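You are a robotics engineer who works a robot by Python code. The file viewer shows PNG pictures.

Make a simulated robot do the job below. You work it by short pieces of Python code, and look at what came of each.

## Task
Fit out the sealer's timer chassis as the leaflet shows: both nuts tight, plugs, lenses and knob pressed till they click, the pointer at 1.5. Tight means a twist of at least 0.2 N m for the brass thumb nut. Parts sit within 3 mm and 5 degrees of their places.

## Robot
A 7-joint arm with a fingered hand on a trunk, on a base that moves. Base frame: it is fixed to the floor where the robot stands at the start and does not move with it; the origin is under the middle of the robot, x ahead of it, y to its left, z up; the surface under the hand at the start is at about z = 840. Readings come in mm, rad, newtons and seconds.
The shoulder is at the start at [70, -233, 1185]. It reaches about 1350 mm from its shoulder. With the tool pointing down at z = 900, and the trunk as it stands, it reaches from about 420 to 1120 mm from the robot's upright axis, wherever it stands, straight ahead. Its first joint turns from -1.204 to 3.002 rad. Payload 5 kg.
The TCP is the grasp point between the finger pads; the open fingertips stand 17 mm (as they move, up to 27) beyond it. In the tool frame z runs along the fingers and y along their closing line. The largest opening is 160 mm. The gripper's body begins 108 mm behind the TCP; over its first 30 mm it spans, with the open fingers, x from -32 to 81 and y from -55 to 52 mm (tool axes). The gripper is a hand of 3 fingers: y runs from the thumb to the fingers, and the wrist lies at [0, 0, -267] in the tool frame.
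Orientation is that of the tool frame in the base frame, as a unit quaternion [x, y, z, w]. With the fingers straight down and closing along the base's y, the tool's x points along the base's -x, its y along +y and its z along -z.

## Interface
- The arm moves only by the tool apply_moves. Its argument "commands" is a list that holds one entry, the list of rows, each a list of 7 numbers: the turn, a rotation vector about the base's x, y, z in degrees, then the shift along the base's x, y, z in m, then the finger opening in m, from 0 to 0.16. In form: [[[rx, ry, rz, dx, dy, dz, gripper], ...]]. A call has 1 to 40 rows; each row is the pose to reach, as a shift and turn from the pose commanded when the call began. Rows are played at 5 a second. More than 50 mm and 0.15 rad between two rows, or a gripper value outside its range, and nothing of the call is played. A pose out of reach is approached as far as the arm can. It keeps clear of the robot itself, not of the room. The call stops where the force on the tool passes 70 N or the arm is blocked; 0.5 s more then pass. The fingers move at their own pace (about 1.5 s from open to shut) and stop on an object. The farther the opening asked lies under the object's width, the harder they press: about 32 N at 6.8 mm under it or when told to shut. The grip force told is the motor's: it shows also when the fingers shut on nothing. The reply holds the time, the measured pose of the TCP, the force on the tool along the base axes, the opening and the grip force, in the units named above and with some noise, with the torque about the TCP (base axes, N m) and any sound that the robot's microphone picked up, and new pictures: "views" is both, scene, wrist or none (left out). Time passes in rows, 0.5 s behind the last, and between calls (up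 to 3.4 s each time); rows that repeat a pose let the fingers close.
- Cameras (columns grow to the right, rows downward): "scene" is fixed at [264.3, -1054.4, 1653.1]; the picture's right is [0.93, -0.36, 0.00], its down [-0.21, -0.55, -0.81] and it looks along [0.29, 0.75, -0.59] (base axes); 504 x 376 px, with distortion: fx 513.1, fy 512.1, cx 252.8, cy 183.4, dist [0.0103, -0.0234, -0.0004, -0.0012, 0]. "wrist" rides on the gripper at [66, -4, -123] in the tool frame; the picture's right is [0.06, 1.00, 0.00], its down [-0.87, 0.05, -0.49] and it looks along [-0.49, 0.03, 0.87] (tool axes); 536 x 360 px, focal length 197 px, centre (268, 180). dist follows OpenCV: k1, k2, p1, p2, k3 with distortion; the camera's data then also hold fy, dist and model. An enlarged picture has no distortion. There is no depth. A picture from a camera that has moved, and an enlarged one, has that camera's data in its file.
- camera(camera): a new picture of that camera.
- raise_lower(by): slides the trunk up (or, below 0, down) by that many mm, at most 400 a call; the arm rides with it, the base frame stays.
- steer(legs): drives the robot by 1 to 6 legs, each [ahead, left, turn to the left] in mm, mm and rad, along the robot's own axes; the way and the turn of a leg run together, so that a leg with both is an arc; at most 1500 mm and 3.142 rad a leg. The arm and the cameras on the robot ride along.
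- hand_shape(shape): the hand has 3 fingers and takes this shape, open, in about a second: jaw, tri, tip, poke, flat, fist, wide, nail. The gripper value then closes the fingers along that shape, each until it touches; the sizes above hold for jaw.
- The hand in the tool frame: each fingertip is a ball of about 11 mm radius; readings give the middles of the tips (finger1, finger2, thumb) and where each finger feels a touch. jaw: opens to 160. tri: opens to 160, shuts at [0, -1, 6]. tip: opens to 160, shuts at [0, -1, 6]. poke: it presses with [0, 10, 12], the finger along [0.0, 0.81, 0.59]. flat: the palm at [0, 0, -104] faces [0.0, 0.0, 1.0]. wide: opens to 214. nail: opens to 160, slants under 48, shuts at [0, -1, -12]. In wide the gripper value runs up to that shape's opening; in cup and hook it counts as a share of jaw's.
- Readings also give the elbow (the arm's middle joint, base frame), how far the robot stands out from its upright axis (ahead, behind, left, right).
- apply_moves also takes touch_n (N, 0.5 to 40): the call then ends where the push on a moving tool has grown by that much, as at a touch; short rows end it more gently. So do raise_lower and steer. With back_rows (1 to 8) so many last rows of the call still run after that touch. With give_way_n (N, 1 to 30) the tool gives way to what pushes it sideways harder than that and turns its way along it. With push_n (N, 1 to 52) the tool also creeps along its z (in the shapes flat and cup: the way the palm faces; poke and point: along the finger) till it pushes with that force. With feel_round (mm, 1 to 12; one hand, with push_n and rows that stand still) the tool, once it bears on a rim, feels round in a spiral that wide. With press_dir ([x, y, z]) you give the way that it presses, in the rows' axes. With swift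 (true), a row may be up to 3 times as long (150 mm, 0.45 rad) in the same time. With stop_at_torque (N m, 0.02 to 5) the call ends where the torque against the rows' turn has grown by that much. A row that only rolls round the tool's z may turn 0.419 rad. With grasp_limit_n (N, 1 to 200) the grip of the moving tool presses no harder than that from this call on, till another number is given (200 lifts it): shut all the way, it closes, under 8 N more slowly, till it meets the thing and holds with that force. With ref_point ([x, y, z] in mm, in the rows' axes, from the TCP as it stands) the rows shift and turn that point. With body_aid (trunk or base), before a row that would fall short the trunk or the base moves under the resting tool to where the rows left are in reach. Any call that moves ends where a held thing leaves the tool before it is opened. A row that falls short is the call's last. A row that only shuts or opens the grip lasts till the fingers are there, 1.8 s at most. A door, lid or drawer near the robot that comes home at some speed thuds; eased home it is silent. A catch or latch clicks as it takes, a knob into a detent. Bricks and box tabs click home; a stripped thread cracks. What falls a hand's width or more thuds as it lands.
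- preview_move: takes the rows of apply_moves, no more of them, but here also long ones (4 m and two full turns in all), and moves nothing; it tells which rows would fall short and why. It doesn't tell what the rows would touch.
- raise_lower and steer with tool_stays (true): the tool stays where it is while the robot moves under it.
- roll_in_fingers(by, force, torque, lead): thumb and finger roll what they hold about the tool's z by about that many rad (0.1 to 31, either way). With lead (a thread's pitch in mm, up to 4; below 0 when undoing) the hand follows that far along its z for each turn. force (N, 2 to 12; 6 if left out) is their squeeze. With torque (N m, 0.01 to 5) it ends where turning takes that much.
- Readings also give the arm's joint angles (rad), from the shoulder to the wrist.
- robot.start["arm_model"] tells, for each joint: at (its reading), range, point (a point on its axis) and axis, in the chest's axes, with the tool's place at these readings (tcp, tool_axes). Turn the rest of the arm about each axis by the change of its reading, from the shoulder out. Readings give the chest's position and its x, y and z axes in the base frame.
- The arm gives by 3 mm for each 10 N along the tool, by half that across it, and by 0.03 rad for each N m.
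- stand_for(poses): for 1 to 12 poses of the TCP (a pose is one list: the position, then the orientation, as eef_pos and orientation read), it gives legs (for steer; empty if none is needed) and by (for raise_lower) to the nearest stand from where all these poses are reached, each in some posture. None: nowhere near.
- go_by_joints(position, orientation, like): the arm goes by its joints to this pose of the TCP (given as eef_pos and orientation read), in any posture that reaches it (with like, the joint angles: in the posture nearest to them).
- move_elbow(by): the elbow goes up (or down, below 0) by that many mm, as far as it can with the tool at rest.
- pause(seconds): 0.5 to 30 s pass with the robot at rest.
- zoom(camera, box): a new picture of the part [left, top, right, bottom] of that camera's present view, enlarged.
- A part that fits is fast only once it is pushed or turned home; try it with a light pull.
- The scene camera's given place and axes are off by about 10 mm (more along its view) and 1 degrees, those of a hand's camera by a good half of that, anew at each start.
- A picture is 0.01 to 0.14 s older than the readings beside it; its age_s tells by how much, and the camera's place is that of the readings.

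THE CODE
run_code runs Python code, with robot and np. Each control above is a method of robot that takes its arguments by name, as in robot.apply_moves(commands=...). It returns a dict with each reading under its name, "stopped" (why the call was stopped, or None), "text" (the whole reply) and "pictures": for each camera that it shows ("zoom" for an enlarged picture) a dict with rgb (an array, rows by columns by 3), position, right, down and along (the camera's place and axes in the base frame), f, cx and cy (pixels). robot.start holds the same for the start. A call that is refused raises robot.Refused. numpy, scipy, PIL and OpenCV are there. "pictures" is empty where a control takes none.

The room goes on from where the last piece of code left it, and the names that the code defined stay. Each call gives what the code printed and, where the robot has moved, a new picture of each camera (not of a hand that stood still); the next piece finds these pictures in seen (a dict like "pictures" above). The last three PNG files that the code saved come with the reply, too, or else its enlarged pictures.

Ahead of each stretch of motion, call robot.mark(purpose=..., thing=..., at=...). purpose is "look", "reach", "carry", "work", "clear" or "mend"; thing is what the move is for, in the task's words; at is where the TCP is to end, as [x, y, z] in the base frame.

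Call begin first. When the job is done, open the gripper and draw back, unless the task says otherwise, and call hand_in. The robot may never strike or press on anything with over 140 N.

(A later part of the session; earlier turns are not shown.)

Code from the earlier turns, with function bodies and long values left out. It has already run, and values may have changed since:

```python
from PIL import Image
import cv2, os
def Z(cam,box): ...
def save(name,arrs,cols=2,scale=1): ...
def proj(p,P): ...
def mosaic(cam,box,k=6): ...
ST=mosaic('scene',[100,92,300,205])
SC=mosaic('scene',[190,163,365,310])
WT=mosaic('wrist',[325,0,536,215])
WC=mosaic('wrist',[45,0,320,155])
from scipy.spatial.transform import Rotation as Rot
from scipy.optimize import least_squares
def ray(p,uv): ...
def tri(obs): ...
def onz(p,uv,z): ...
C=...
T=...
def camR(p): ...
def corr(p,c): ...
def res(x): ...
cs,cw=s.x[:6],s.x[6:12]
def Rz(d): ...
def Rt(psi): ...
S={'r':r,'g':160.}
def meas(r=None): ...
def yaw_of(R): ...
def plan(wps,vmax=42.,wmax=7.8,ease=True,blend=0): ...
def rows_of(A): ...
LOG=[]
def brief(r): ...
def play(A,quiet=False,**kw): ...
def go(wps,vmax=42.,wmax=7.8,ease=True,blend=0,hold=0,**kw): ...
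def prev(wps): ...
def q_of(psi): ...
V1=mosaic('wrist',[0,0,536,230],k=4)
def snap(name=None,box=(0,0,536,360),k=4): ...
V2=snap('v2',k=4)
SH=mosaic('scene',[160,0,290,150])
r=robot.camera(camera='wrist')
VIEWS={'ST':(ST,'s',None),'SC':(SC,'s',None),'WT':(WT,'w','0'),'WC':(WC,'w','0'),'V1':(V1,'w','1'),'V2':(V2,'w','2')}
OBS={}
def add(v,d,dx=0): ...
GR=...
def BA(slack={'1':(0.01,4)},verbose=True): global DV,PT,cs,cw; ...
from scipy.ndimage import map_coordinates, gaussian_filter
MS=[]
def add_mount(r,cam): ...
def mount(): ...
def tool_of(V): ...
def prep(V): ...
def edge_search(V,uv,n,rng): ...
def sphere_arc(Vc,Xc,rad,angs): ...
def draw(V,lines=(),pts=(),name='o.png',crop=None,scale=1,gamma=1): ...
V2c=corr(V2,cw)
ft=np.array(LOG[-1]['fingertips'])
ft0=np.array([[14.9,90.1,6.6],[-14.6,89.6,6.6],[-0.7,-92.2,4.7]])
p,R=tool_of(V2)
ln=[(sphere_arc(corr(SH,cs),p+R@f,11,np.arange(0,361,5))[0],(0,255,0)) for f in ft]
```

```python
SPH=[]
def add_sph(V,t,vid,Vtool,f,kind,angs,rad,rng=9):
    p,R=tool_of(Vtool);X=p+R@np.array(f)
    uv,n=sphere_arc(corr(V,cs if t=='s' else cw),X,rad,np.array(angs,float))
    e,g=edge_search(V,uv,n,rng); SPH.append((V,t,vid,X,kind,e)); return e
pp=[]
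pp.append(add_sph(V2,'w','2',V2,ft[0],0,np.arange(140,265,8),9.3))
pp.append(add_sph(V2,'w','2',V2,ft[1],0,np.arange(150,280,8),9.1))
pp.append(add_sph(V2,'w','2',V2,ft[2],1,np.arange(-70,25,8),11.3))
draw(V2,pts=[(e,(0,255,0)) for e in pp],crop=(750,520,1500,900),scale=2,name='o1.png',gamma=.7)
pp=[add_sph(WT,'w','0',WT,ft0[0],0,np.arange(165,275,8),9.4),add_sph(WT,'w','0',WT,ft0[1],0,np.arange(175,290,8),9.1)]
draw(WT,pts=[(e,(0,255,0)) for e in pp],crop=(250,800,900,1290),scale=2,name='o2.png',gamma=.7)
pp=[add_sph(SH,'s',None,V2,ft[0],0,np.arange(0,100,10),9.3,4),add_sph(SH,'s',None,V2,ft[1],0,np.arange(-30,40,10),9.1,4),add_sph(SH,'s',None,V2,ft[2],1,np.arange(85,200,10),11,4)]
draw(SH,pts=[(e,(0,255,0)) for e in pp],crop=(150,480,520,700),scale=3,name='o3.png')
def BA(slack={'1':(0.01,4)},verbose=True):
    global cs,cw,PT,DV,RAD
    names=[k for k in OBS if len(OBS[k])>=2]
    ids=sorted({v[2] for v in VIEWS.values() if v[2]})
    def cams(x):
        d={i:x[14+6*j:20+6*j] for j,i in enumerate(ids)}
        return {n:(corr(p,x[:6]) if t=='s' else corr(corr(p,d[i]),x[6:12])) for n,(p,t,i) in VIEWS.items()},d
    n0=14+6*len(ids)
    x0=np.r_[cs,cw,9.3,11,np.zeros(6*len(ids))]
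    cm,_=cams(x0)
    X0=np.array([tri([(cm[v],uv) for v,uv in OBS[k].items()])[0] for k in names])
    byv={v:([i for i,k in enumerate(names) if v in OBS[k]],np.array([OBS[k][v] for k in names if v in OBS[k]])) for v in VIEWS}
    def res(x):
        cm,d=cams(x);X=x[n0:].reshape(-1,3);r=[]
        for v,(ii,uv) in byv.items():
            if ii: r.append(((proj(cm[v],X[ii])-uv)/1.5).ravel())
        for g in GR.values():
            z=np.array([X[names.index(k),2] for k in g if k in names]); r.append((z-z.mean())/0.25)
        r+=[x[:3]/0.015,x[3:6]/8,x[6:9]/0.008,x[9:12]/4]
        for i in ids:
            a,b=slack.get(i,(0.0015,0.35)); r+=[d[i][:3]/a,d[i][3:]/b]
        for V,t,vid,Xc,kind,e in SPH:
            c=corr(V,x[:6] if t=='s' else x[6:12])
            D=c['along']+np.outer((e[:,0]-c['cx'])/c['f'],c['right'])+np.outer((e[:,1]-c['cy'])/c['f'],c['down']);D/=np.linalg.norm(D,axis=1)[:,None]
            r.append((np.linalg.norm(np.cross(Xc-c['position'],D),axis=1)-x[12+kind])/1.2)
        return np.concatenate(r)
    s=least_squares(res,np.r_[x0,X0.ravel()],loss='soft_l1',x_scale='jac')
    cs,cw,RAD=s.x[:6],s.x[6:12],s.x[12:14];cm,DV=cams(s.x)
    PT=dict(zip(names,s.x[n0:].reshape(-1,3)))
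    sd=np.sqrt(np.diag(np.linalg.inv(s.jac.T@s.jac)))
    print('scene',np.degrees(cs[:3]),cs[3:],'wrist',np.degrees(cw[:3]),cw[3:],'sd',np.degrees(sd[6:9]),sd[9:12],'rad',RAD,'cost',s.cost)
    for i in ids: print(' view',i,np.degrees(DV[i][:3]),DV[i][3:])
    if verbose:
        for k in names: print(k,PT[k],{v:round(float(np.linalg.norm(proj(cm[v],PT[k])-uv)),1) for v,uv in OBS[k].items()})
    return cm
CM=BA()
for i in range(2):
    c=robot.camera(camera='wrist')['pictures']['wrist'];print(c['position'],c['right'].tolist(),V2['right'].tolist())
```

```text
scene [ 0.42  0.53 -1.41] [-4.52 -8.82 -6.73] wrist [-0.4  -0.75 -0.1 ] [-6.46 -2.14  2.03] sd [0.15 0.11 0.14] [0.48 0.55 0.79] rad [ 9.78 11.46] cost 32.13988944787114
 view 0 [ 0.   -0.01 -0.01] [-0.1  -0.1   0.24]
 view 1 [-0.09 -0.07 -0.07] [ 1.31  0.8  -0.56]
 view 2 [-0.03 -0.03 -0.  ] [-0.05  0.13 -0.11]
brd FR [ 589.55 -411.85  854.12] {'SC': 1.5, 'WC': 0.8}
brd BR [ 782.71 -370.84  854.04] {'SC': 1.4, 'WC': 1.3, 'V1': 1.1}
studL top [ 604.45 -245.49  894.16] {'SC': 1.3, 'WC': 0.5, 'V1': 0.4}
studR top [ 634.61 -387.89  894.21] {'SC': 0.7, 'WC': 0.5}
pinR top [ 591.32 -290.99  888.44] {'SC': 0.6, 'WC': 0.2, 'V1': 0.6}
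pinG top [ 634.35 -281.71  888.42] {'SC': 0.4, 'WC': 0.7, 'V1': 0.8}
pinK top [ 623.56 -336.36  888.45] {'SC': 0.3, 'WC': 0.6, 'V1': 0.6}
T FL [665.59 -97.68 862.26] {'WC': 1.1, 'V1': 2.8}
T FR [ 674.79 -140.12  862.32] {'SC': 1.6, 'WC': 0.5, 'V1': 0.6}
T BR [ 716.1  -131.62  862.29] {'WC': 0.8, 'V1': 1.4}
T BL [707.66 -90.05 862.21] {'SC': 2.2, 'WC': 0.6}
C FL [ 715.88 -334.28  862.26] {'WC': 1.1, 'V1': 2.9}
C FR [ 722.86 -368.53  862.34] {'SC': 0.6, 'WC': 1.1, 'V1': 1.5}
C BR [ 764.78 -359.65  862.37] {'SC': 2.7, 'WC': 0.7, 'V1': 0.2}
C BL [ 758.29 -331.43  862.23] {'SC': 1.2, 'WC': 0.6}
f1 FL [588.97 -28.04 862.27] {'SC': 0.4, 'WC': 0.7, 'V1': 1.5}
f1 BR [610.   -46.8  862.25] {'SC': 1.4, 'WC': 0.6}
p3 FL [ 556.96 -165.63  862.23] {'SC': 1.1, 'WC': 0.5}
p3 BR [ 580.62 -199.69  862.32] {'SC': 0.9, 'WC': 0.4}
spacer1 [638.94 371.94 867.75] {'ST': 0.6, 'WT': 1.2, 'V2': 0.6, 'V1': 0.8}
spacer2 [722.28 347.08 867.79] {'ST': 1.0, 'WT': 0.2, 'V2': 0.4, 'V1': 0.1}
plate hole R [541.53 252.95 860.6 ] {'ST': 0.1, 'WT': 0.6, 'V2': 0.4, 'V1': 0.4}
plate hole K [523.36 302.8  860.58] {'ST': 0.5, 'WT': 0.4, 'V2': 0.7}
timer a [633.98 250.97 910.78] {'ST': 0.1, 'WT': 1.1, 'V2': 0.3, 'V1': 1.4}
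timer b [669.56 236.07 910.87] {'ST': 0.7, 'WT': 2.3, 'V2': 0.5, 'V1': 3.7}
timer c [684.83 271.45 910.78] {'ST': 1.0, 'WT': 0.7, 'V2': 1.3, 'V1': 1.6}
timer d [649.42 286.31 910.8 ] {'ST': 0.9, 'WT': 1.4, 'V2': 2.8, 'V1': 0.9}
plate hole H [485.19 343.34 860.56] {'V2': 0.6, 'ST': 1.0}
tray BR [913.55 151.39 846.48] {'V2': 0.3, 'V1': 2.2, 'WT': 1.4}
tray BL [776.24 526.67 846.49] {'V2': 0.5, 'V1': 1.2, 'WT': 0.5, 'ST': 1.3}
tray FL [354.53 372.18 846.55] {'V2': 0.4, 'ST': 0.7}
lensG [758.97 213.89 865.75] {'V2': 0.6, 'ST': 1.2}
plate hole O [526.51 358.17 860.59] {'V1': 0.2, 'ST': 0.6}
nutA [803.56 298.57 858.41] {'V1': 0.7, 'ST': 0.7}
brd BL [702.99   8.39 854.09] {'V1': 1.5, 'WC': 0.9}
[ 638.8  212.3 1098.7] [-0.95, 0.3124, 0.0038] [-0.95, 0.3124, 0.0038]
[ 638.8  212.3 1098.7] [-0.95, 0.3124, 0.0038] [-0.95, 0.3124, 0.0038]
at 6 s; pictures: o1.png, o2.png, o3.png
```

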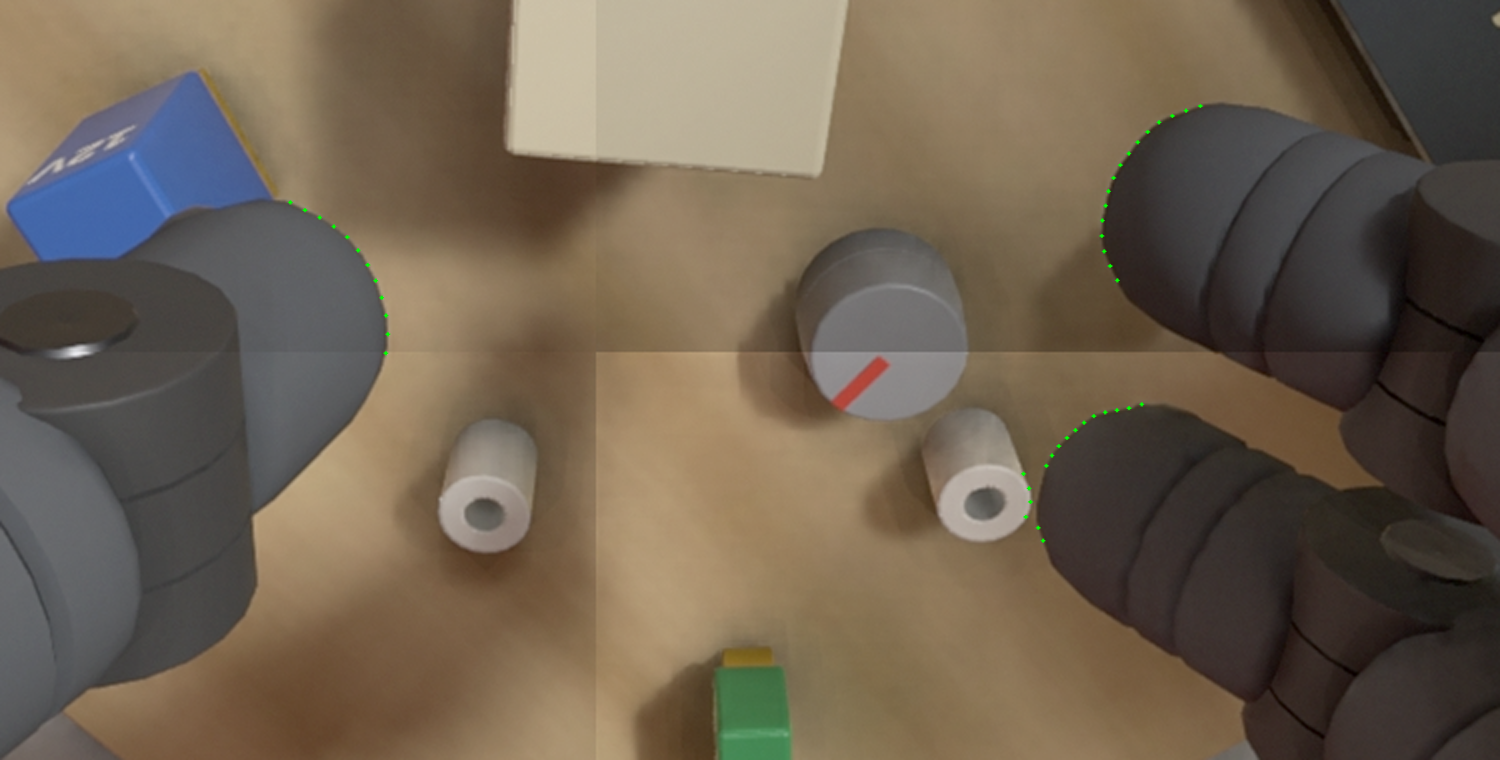

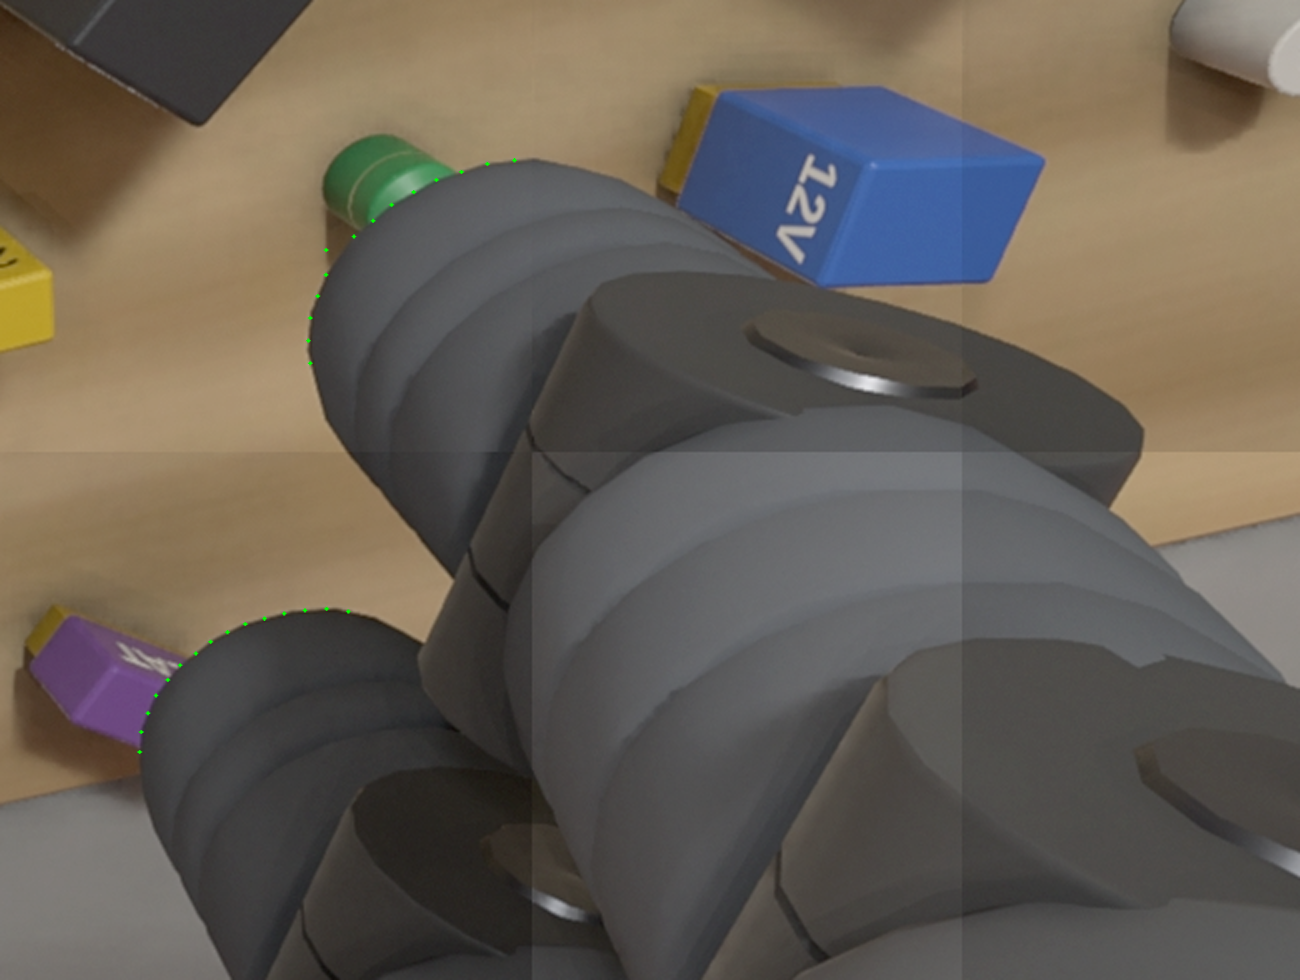

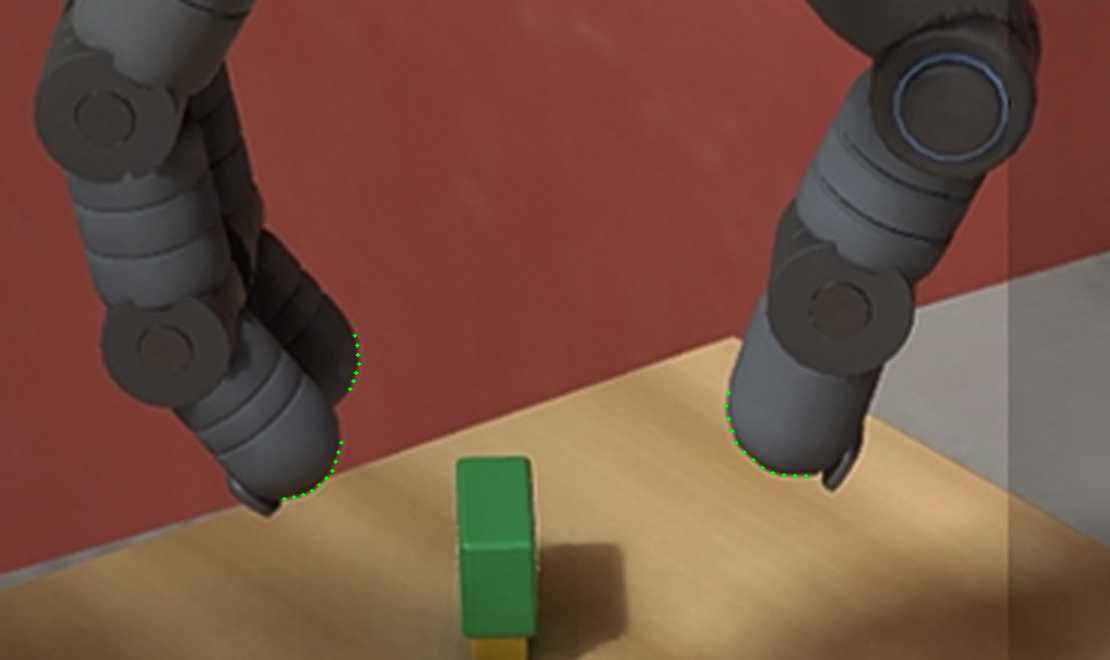

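```python
ZT=846.4
def box_sil(Vc,c,R,half,rb,step=1.5,trim=1.2,crease=False,skip=None):
    """sample points on the outline of a rounded box: returns local pts, local dirs"""
    h=np.array(half)-rb; o=R.T@(Vc['position']-c); out=[]
    for ax in range(3):
        a,b=[i for i in range(3) if i!=ax]
        for sa in(-1,1):
            for sb in(-1,1):
                fa=sa*o[a]>h[a]; fb=sb*o[b]>h[b]
                if fa!=fb:
                    if skip and skip(ax,a,sa,b,sb): continue
                    n=max(2,int(2*(h[ax]-trim)/step))
                    for t in np.linspace(-1,1,n)*(1-trim/h[ax]):
                        u=np.zeros(3);u[ax]=t;u[a]=sa;u[b]=sb;out.append((u,ax))
    return np.array([u for u,_ in out]),np.array([a for _,a in out])
def box_uv(Vc,c,R,half,rb,U,AX):
    h=np.array(half)-rb; X=c+(U*h)@R.T; D=R.T[AX]
    N=np.cross(X-Vc['position'],D);N/=np.linalg.norm(N,axis=1)[:,None]
    N*=np.sign(((X-c)*N).sum(1))[:,None]
    X=X+N*rb; uv=proj(Vc,X); t=proj(Vc,X+D*.2)-uv; t/=np.linalg.norm(t,axis=1)[:,None]+1e-9
    n=np.c_[-t[:,1],t[:,0]]
    return uv,n
def inimg(V,uv,m=6): return (uv[:,0]>m)&(uv[:,1]>m)&(uv[:,0]<V['rgb'].shape[1]-m)&(uv[:,1]<V['rgb'].shape[0]-m)
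def fit_model(model,x0,views,sig,rngs=(8,5,3,2.5),gmin=1.5,mask=None,scale=1.0):
    """model(x)-> list of (c,R,half,rb,skip); sig: prior sd per parameter"""
    x=np.array(x0,float);x0=x.copy();sig=np.array(sig,float)
    for rng in rngs:
        data=[]
        for Vc in views:
            for j,(c,R,half,rb,skip) in enumerate(model(x)):
                U,AX=box_sil(Vc,c,R,half,rb,skip=skip)
                if not len(U): continue
                uv,n=box_uv(Vc,c,R,half,rb,U,AX); ok=inimg(Vc,uv)
                if mask: ok&=mask(Vc,uv,j)
                if ok.sum()<2: continue
                e,g=edge_search(Vc,uv[ok],n[ok],rng); k=g>gmin
                data.append((Vc,j,U[ok][k],AX[ok][k],e[k]))
        def res(x):
            m=model(x);r=[(x-x0)/sig]
            for Vc,j,U,AX,e in data:
                if len(U):
                    uv,n=box_uv(Vc,*m[j][:4],U,AX); r.append(((uv-e)*n).sum(1)/scale)
            return np.concatenate(r)
        s=least_squares(res,x,loss='cauchy',f_scale=max(0.7,rng/4));x=s.x
    rr=np.abs(s.fun[len(x):])
    return x,(len(rr),float(np.median(rr)),float((rr<1.2).mean())),data
def box_lines(Vc,c,R,half,col=(0,255,0)):
    out=[];o=R.T@(Vc['position']-c);h=np.array(half)
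    for ax in range(3):
        a,b=[i for i in range(3) if i!=ax]
        for sa in(-1,1):
            for sb in(-1,1):
                if sa*o[a]>h[a] or sb*o[b]>h[b]:
                    u=np.zeros((2,3));u[:,ax]=(-1,1);u[:,a]=sa;u[:,b]=sb
                    out.append((proj(Vc,c+(u*h)@R.T),col))
    return out
for V in (ST,WT,V1,V2,SC,WC): prep(V)
CM=BA(verbose=False)
tops={'24V':[(200,260),(244,270),(270,252),(228,243)],'1A':[(514,194),(551,193),(549,180),(513,181)],'green':[(689,107),(688,79),(664,79),(664,108)],
'12Va':[(849,187),(884,180),(862,159),(826,165)],'black':[(921,315),(918,283),(840,280),(836,312)],'2A':[(983,310),(1005,329),(1029,323),(1007,304)],
'12Vb':[(771,366),(803,382),(844,362),(813,346)],'count':[(571,394),(625,427),(643,418),(590,386)],'10Aa':[(518,334),(532,316),(507,313),(493,330)],'10Ab':[(519,412),(538,396),(513,390),(493,406)],
'timer':[(735,199),(742,163),(666,160),(657,196)]}
tops['24V']=[(244,270),(270,252),(228,243),(200,260)]
v1c={'12Vb':(330,378),'black':(404,501),'2A':(353,628),'count':(415,117),'10Aa':(648,47),'1A':(936,216),'green':(984,490),'12Va':(655,590),'timer':(723,400)}
G0={}
for k,q in tops.items():
    if k in v1c: z=tri([(CM['ST'],np.mean(q,0)),(CM['V1'],(v1c[k][0]+900,v1c[k][1]))])[0][2]
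    else: z={'24V':889,'10Ab':873}[k]
    Q=np.array([onz(CM['ST'],u,z) for u in q]);e1=(Q[1]-Q[0]+Q[2]-Q[3])/2;e2=(Q[2]-Q[1]+Q[3]-Q[0])/2
    G0[k]=[*Q.mean(0)[:2],np.degrees(np.arctan2(e1[1],e1[0])),np.linalg.norm(e1),np.linalg.norm(e2),z-ZT]
    print(k,np.array(G0[k]))
Q=np.array([onz(CM['V2'],u,871) for u in[(322,434),(389,563),(354,563),(292,438)]]);print(Q)
```

```text
scene [ 0.42  0.53 -1.41] [-4.52 -8.82 -6.73] wrist [-0.4  -0.75 -0.1 ] [-6.46 -2.14  2.03] sd [0.15 0.11 0.14] [0.48 0.55 0.79] rad [ 9.78 11.46] cost 32.13988944799176
 view 0 [ 0.   -0.01 -0.01] [-0.1  -0.1   0.24]
 view 1 [-0.09 -0.07 -0.07] [ 1.31  0.8  -0.56]
 view 2 [-0.03 -0.03 -0.  ] [-0.05  0.13 -0.11]
24V [430.54 294.86  39.32  20.25  24.08  42.6 ]
1A [591.62 338.62 -14.8   18.9   14.01  30.78]
green [694.49 417.93  73.42  34.    13.46  30.21]
12Va [747.51 274.46   2.51  19.87  25.53  46.19]
black [713.51 146.3   69.45  29.96  39.34  50.46]
2A [777.81 139.38 -79.95  20.34  13.42  31.45]
12Vb [663.66 106.59 -62.32  20.27  26.36  46.16]
count [571.74 127.92 -65.36  38.28  11.08  28.35]
10Aa [547.12 206.93  52.35  17.2   12.68  32.64]
10Ab [533.11 148.33  40.93  16.09  13.32  26.6 ]
timer [659.61 261.19  66.46  37.52  38.77  64.15]
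[[854.91 182.03 871.  ]
 [864.19 217.63 871.  ]
 [874.18 214.32 871.  ]
 [863.62 180.23 871.  ]]
at 6 s; pictures: none, as the robot has not moved
```

```python
G0['purple']=[864,198,74,36,11,29]
G0['24V'][2:]=[39,20,26,46];G0['24V'][:2]=onz(CM['ST'],np.mean(tops['24V'],0),ZT+46)[:2]
G0['10Ab'][2:]=[42,18,13,31];G0['10Ab'][:2]=onz(CM['ST'],np.mean(tops['10Ab'],0),ZT+31)[:2]
def plug_model(x):
    R=Rz(x[2]);hf=x[6]
    return [(np.array([x[0],x[1],ZT+(hf+x[5])/2]),R,np.array([x[3]/2,x[4]/2,(x[5]-hf)/2]),0.8,None)]
PL={}
tv=[CM[v] for v in('ST','WT','V1','V2')]
for k,g in G0.items():
    x,q,_=fit_model(plug_model,[*g,8],tv,[3,3,6,2,2,2,1],rngs=(8,6,4,3,2.5));PL[k]=x;print(k,x,q)
for v,n in(('ST','o1.png'),('V1','o2.png'),('V2','o3.png')):
    ln=[]
    for k,x in PL.items(): ln+=box_lines(CM[v],*plug_model(x)[0][:3])
    draw(CM[v],ln,name=n,crop={'ST':(150,40,1150,520),'V1':(1150,0,2000,850),'V2':(250,0,2144,1000)}[v],scale={'ST':1.7,'V1':1.7,'V2':0.9}[v])
```

```text
24V [428.75 288.29  43.31  21.75  27.18  45.66  10.01] (173, 0.3047986749620115, 0.8323699421965318)
1A [591.73 338.74 -13.88  19.82  13.37  31.61  10.28] (167, 0.3382934643747497, 0.9101796407185628)
green [695.31 420.83  74.52  35.06  13.78  28.72   8.8 ] (281, 0.3612028016645763, 0.9395017793594306)
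12Va [747.73 275.74   5.29  21.56  27.52  45.45  10.08] (333, 0.3415261187304764, 0.9429429429429429)
black [713.86 147.21  65.02  27.61  39.63  51.48   9.95] (451, 0.4321983609675049, 0.9157427937915743)
2A [778.94 140.2  -70.52  19.77  13.18  31.53   9.87] (216, 0.3722229841162685, 0.9074074074074074)
12Vb [663.6  107.44 -65.97  21.87  27.37  45.86  10.08] (282, 0.29713124420055803, 0.9184397163120568)
count [571.77 128.02 -62.46  35.72  13.86  29.3   10.49] (216, 0.3153750028893332, 0.9398148148148148)
10Aa [546.3  207.68  56.16  19.54  13.62  31.85   9.79] (224, 0.48427614309589095, 0.9375)
10Ab [530.39 139.97  45.23  18.88  13.78  31.38   9.58] (96, 0.27593680468528076, 0.9166666666666666)
timer [659.61 261.16  66.37  39.36  39.73  64.62  10.16] (630, 0.426246347210699, 0.9555555555555556)
purple [859.15 199.21  71.43  35.64  13.55  29.72  17.07] (187, 0.4817906573580638, 0.7540106951871658)
at 6 s; pictures: o1.png, o2.png, o3.png
```

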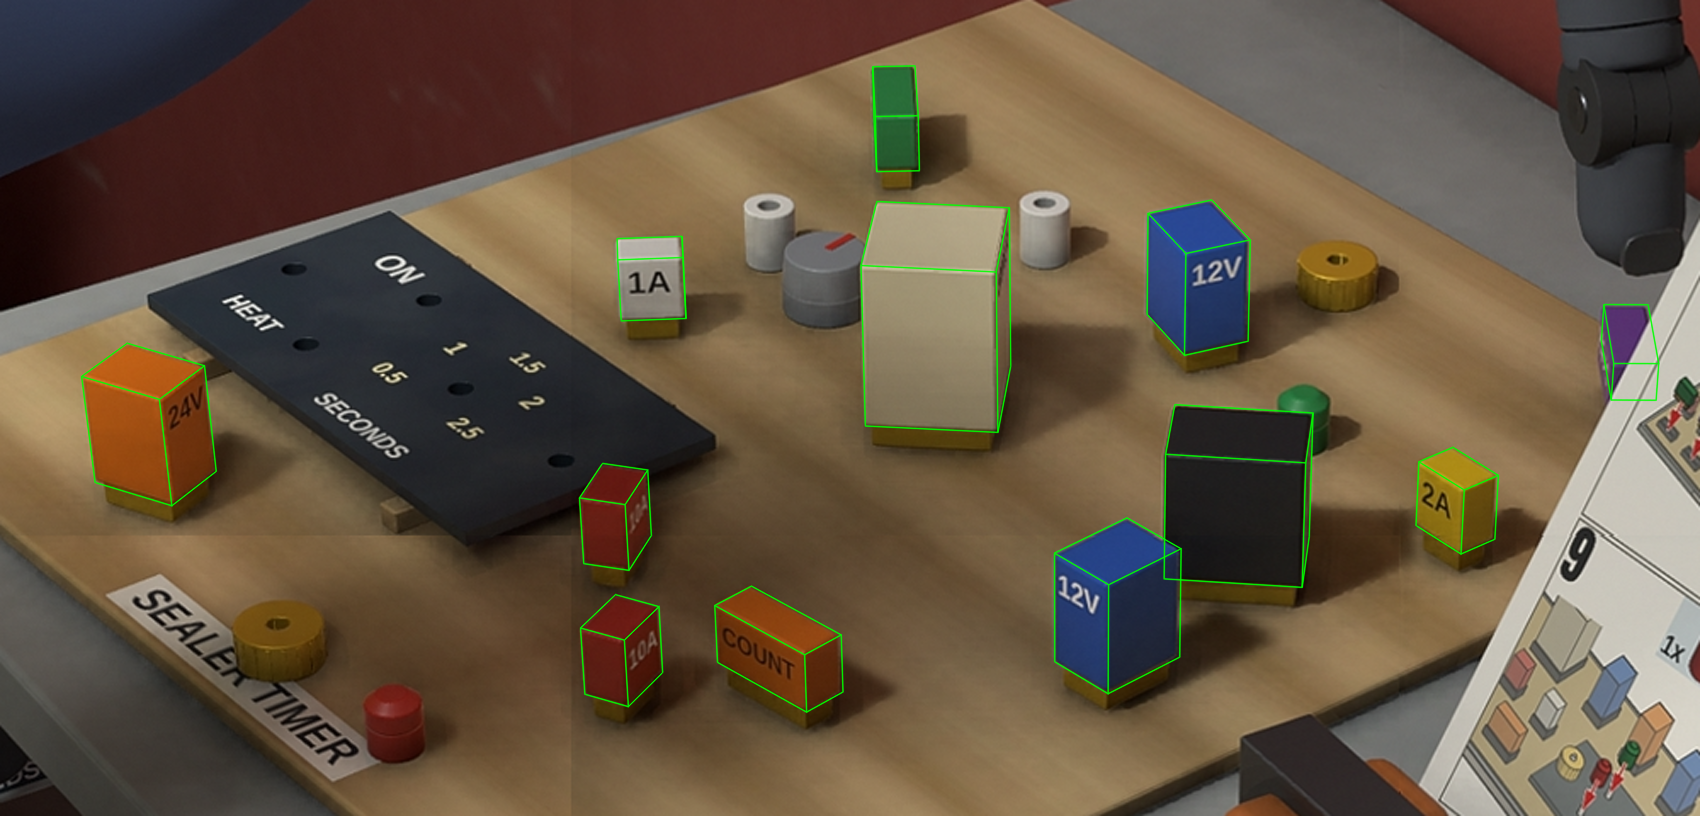

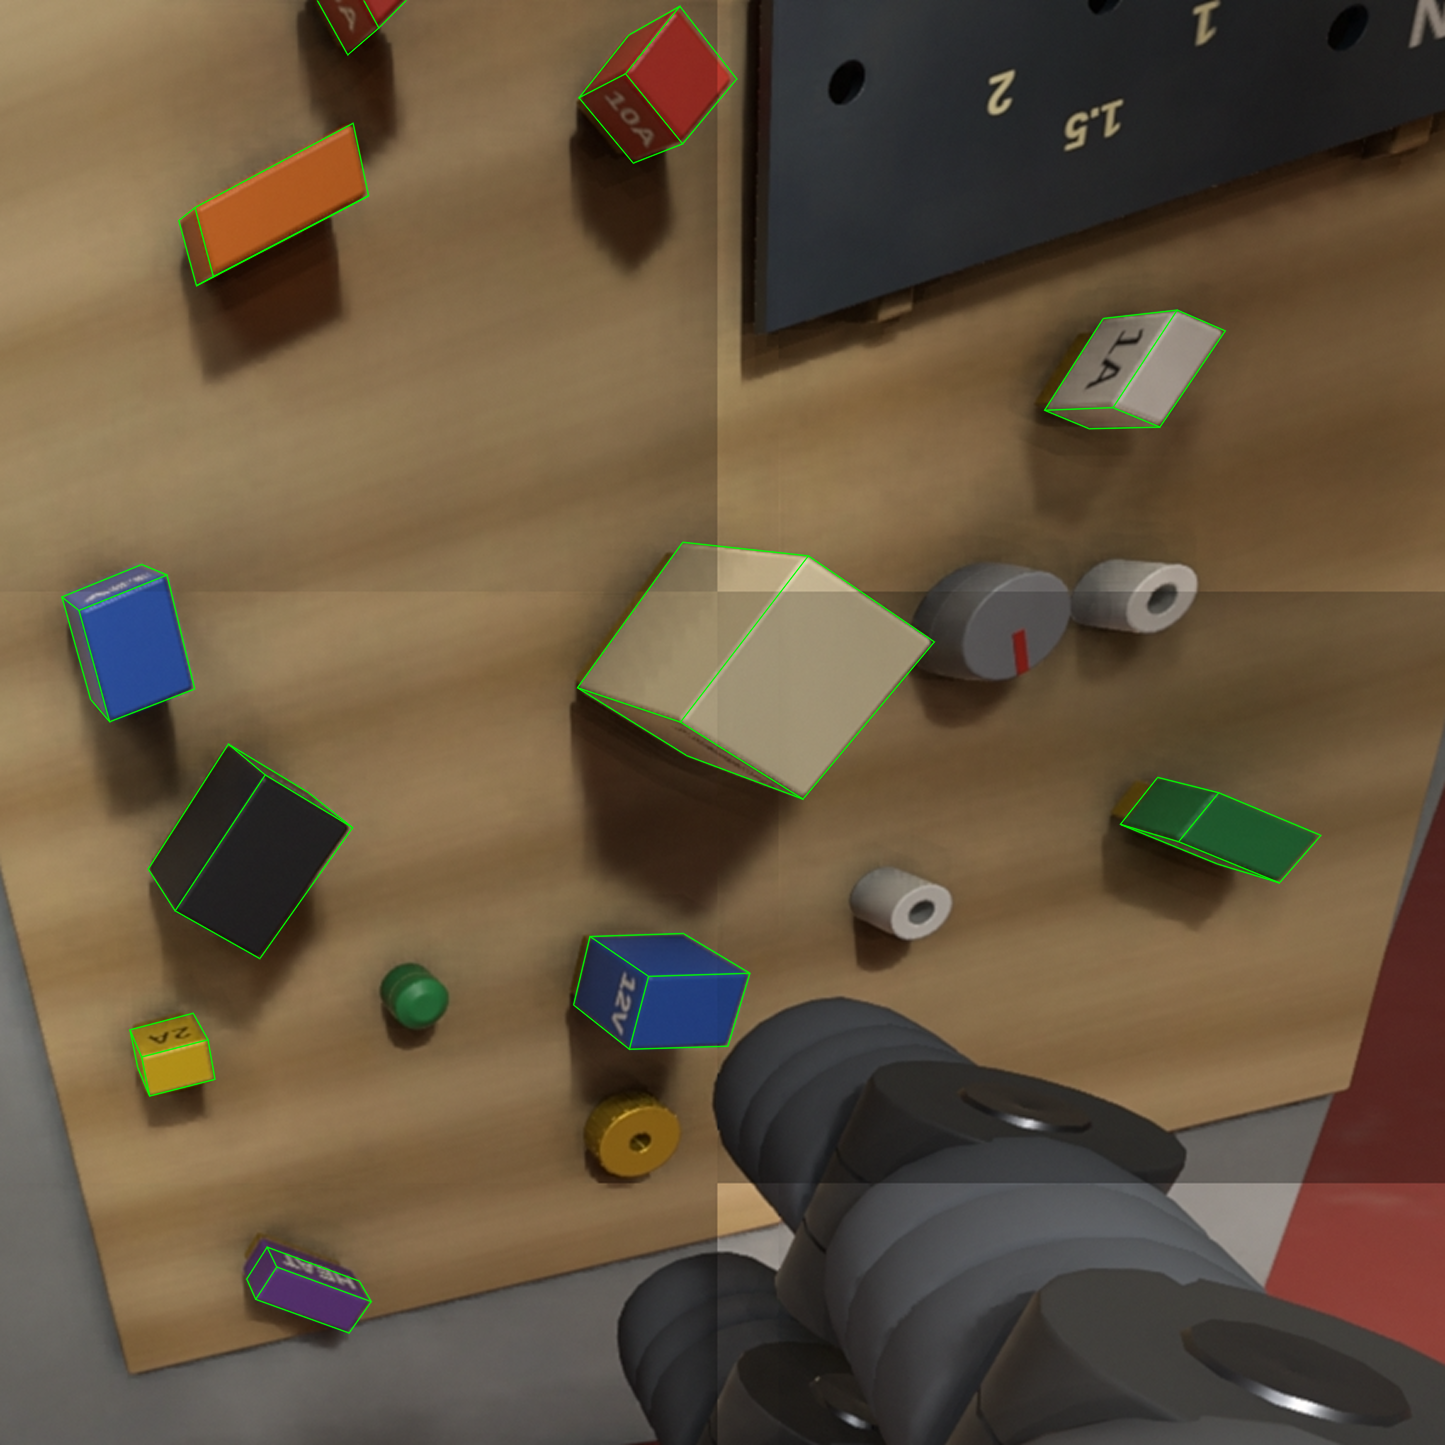

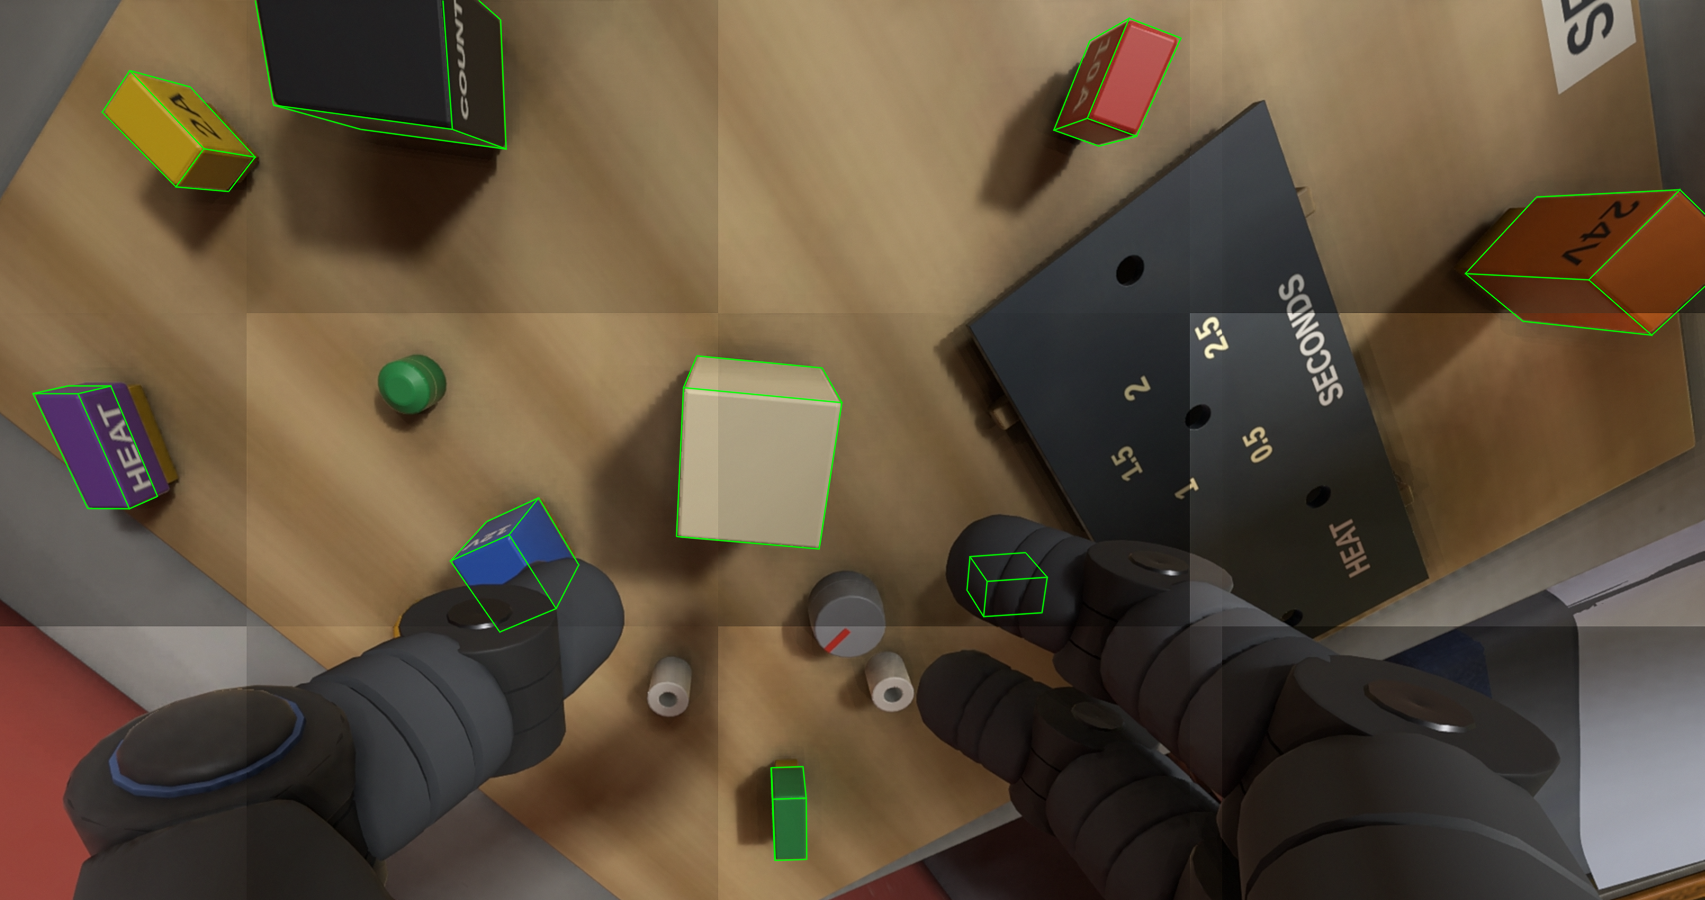

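```python
sk={'sT':[(1234,547),(1095,571),(1128,712),(1258,693)],'sC':[(487,673),(386,690),(455,818),(535,805)],
's12a':[(919,622),(999,607),(1022,708),(946,721)],'s24':[(748,651),(830,636),(856,734),(782,747)],'s12b':[(582,678),(664,663),(696,759),(622,772)],
'f10a':[(1413,268),(1497,253),(1501,326),(1421,341)],'f2':[(1240,300),(1322,287),(1330,356),(1252,370)],'f10b':[(1071,332),(1152,318),(1165,386),(1086,399)],'f1':[(905,362),(987,348),(1003,416),(923,429)],
'pC':[(828,92),(973,63),(990,143),(851,170)],'pH':[(1070,42),(1220,12),(1230,98),(1086,126)]}
cen={k:np.mean([onz(CM['WC'],u,862.2) for u in q],0) for k,q in sk.items()}
cen['pP']=np.mean([onz(CM['SC'],u,862.2) for u in[(84,226),(116,214),(162,266),(131,277)]],0)
DIM={'T':(40,40,65),'C':(28,40,52),'R':(22,28,46),'F':(20,14,32),'P':(36,14,30)}
styp={'sT':'T','sC':'C','s12a':'R','s24':'R','s12b':'R','f10a':'F','f2':'F','f10b':'F','f1':'F','pC':'P','pH':'P','pP':'P'}
SN=list(styp)
def sock_model(x):
    R=Rz(x[0]);out=[]
    for i,k in enumerate(SN):
        w,d,_=DIM[styp[k]]
        out.append((np.array([x[4+2*i],x[5+2*i],(x[2]+x[3])/2]),R,np.array([w/2+x[1],d/2+x[1],(x[3]-x[2])/2]),0.3,None))
    return out
x0=np.r_[-78,1.3,854,862.2,np.concatenate([cen[k][:2] for k in SN])]
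xs,q,_=fit_model(sock_model,x0,[CM['SC'],CM['WC'],CM['V1']],[1,2,2,2]+[3]*24,rngs=(5,4,3,2.5))
print(xs[:4],q)
SOCK={k:xs[4+2*i:6+2*i] for i,k in enumerate(SN)}
Rc=Rz(xs[0])
for k in SN: print(k,SOCK[k],(SOCK[k]-SOCK['sT'])@Rc[:2,:2])
for k in('studL top','studR top','pinR top','pinG top','pinK top'): print(k,PT[k],(PT[k][:2]-SOCK['sT'])@Rc[:2,:2])
for v,n in(('SC','o1.png'),('WC','o2.png')):
    ln=[]
    for m in sock_model(xs):
        ln+=box_lines(CM[v],*m[:3])
        h=m[2]-[3,3,0]; ln.append((proj(CM[v],m[0]+(np.array([[1,1,1],[1,-1,1],[-1,-1,1],[-1,1,1],[1,1,1]])*h)@m[1].T),(255,0,0)))
    draw(CM[v],ln,name=n,crop={'SC':(50,150,960,680),'WC':(800,0,1560,760)}[v],scale=2,gamma=.7)
```

```text
[-78.     1.27 854.25 862.22] (2368, 0.3767489581876424, 0.8855574324324325)
sT [ 691.15 -115.48] [0. 0.]
sC [ 740.96 -350.46] [240.2   -0.14]
s12a [ 705.08 -181.09] [67.07 -0.02]
s24 [ 716.7  -235.91] [123.11  -0.05]
s12b [ 728.31 -290.74] [179.15  -0.1 ]
f10a [599.1  -37.83] [-95.1 -73.9]
f2 [609.02 -84.81] [-47.08 -73.96]
f10b [ 618.99 -131.74] [  0.9  -73.96]
f1 [ 628.95 -178.79] [ 48.99 -74.01]
pC [ 568.6  -183.37] [  40.92 -133.99]
pH [ 555.4  -120.69] [ -23.14 -133.87]
pP [540.57 -58.4 ] [ -87.14 -135.43]
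studL top [ 604.45 -245.49  894.16] [ 109.14 -111.84]
studR top [ 634.61 -387.89  894.21] [ 254.7  -111.95]
pinR top [ 591.32 -290.99  888.44] [ 150.92 -134.15]
pinG top [ 634.35 -281.71  888.42] [150.78 -90.12]
pinK top [ 623.56 -336.36  888.45] [ 201.99 -112.04]
at 6 s; pictures: o1.png, o2.png
```

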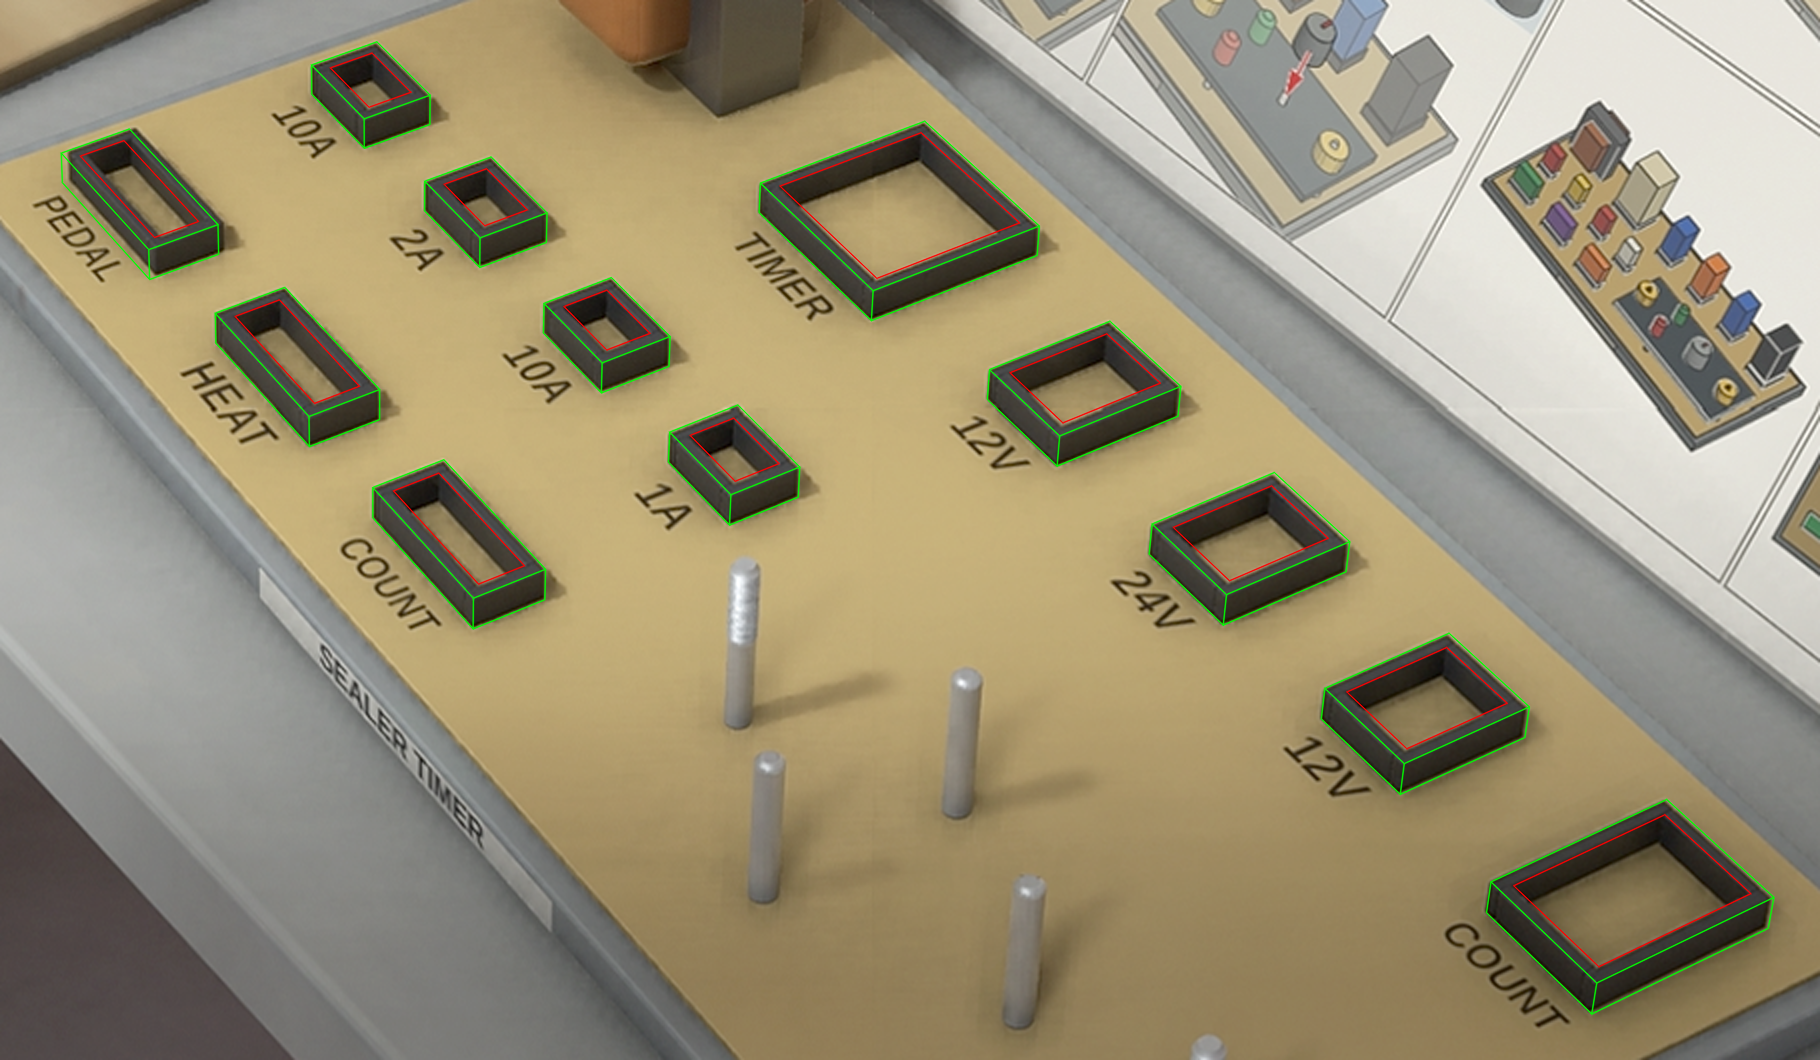

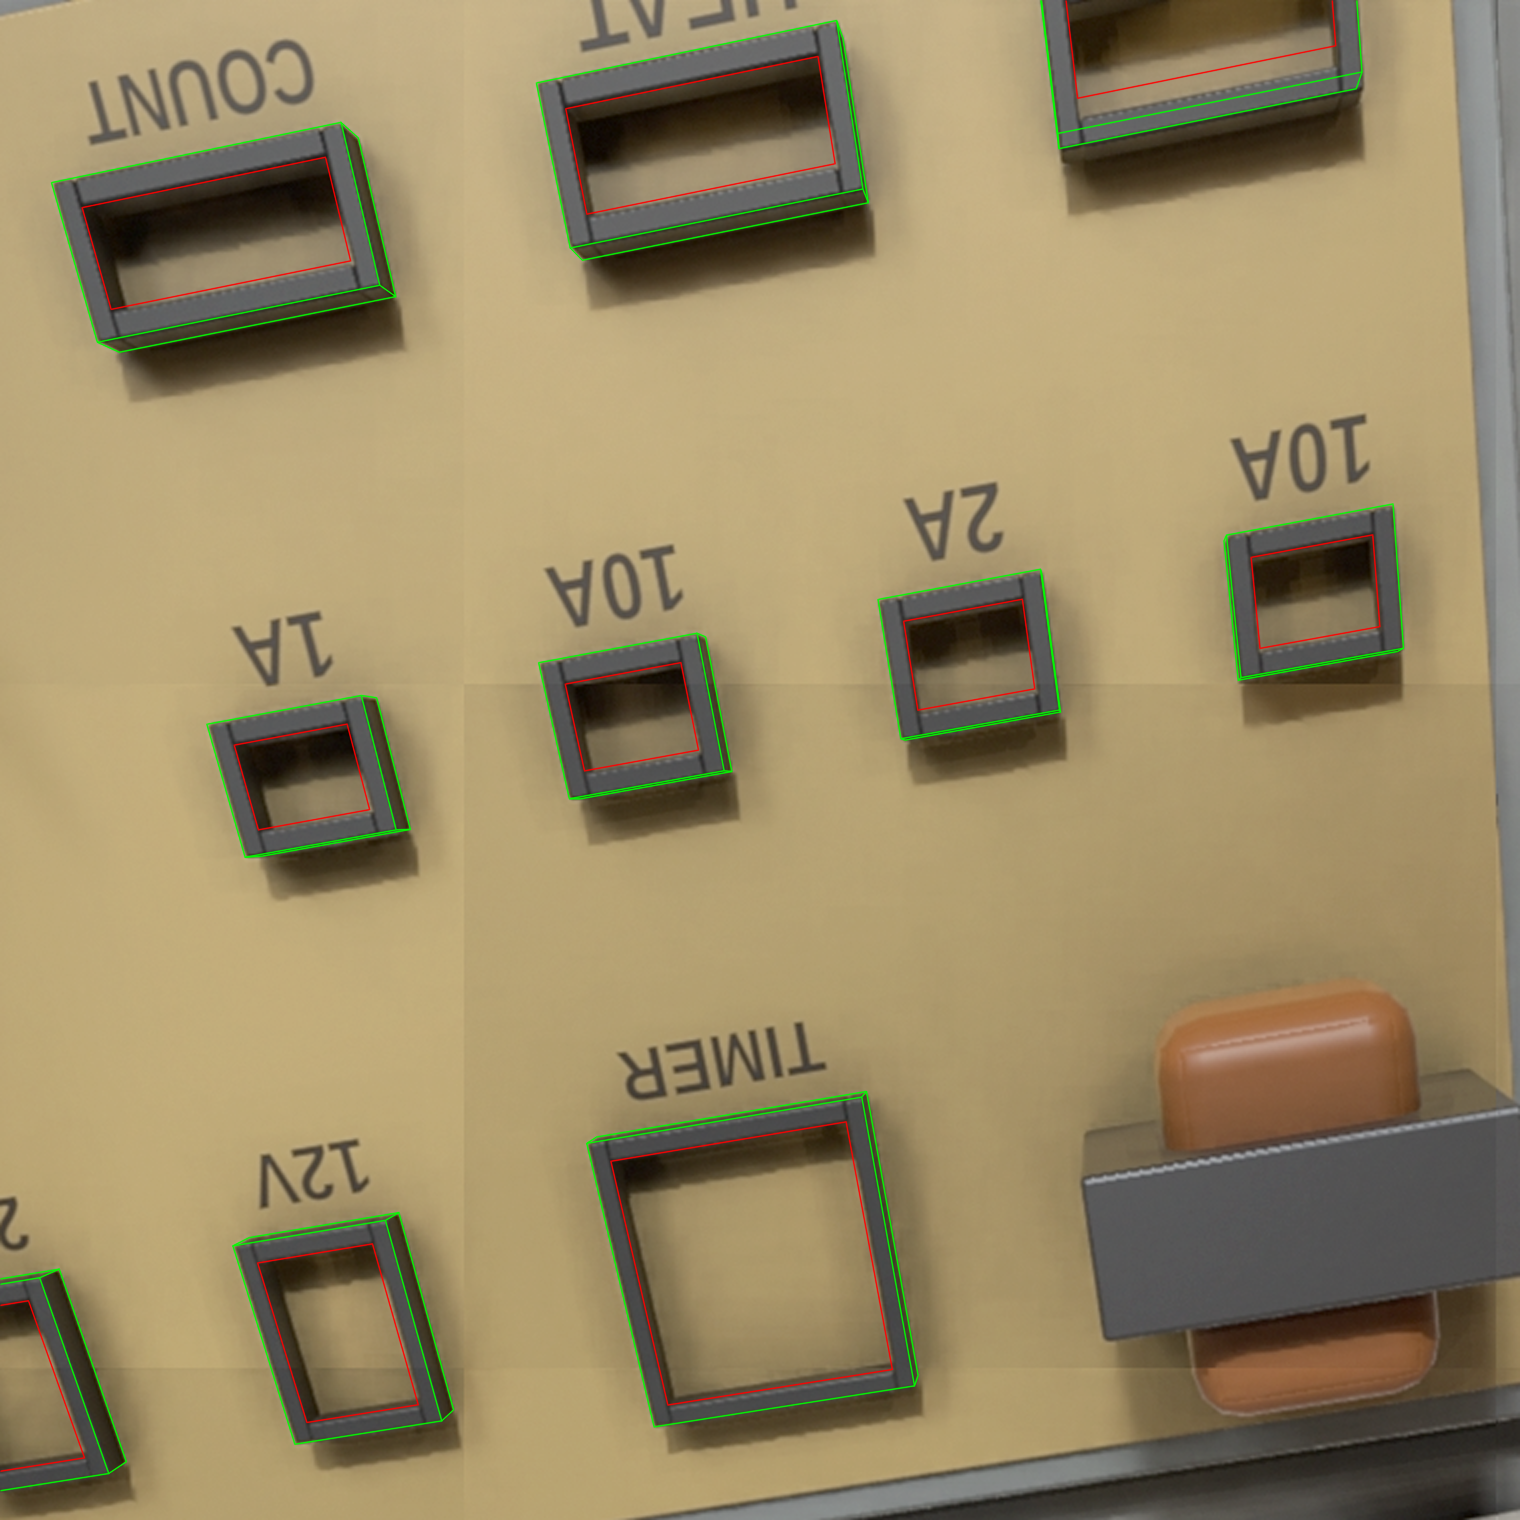

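```python
CH={'o':np.array([691.15,-115.48]),'a':-78.0,'zb':854.2}
LOC={'sT':(0,0),'s12a':(67,0),'s24':(123,0),'s12b':(179,0),'sC':(240,0),'f10a':(-95,-74),'f2':(-47,-74),'f10b':(1,-74),'f1':(49,-74),'pP':(-87,-134),'pH':(-23,-134),'pC':(41,-134),
'studL':(109,-112),'studR':(255,-112),'pinR':(151,-134),'pinG':(151,-90),'pinK':(202,-112)}
def sxy(k): return CH['o']+Rz(CH['a'])[:2,:2]@np.array(LOC[k],float)
def sync(V=None,show=True):
    V=V or robot.camera(camera='wrist')['pictures']['wrist']
    p,R=tool_of(V)
    if show: print('sync: p',p,'d',p-S['p'],'yaw %.2f'%yaw_of(R),'tilt',np.degrees(R[:2,2]))
    S['p'],S['R']=p,R
    return p,R
sync()
x=PL['timer']
robot.mark(purpose='reach',thing='TIMER plug',at=[x[0],x[1],902])
r=go([([x[0],x[1],935],x[2],58),([x[0],x[1],902],x[2],54)],vmax=25,blend=.5,views='wrist')
add_mount(r,r['pictures']['wrist']);print(MS[-1][0])
sync()
V3=snap('v3',box=(130,60,400,260),k=4)
```

```text
sync: p [659.55 275.73 975.49] d [0.55 3.73 0.49] yaw 68.21 tilt [-0.14  0.34]
t 7.1 p [657.2 257.9 903.3] yaw 66.59 tilt [-0.19 -0.13] F [0.8, -0.1, 0.3] T [0.01, 0.0, 0.0] w 53.8 gf 0.0 stop None
    fingertips: [[14.0, 38.0, 6.7], [-14.5, 37.1, 5.9], [0.4, -38.8, 5.1]]
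    joints allow a turn about the tool's z of: [2.443, -3.84]
[  66.07   -3.64 -124.39]
sync: p [657.19 257.88 903.87] d [-2.42 -3.28  1.87] yaw 66.52 tilt [-0.2  -0.13]
at 7 s; pictures: scene, wrist, v3.png
```

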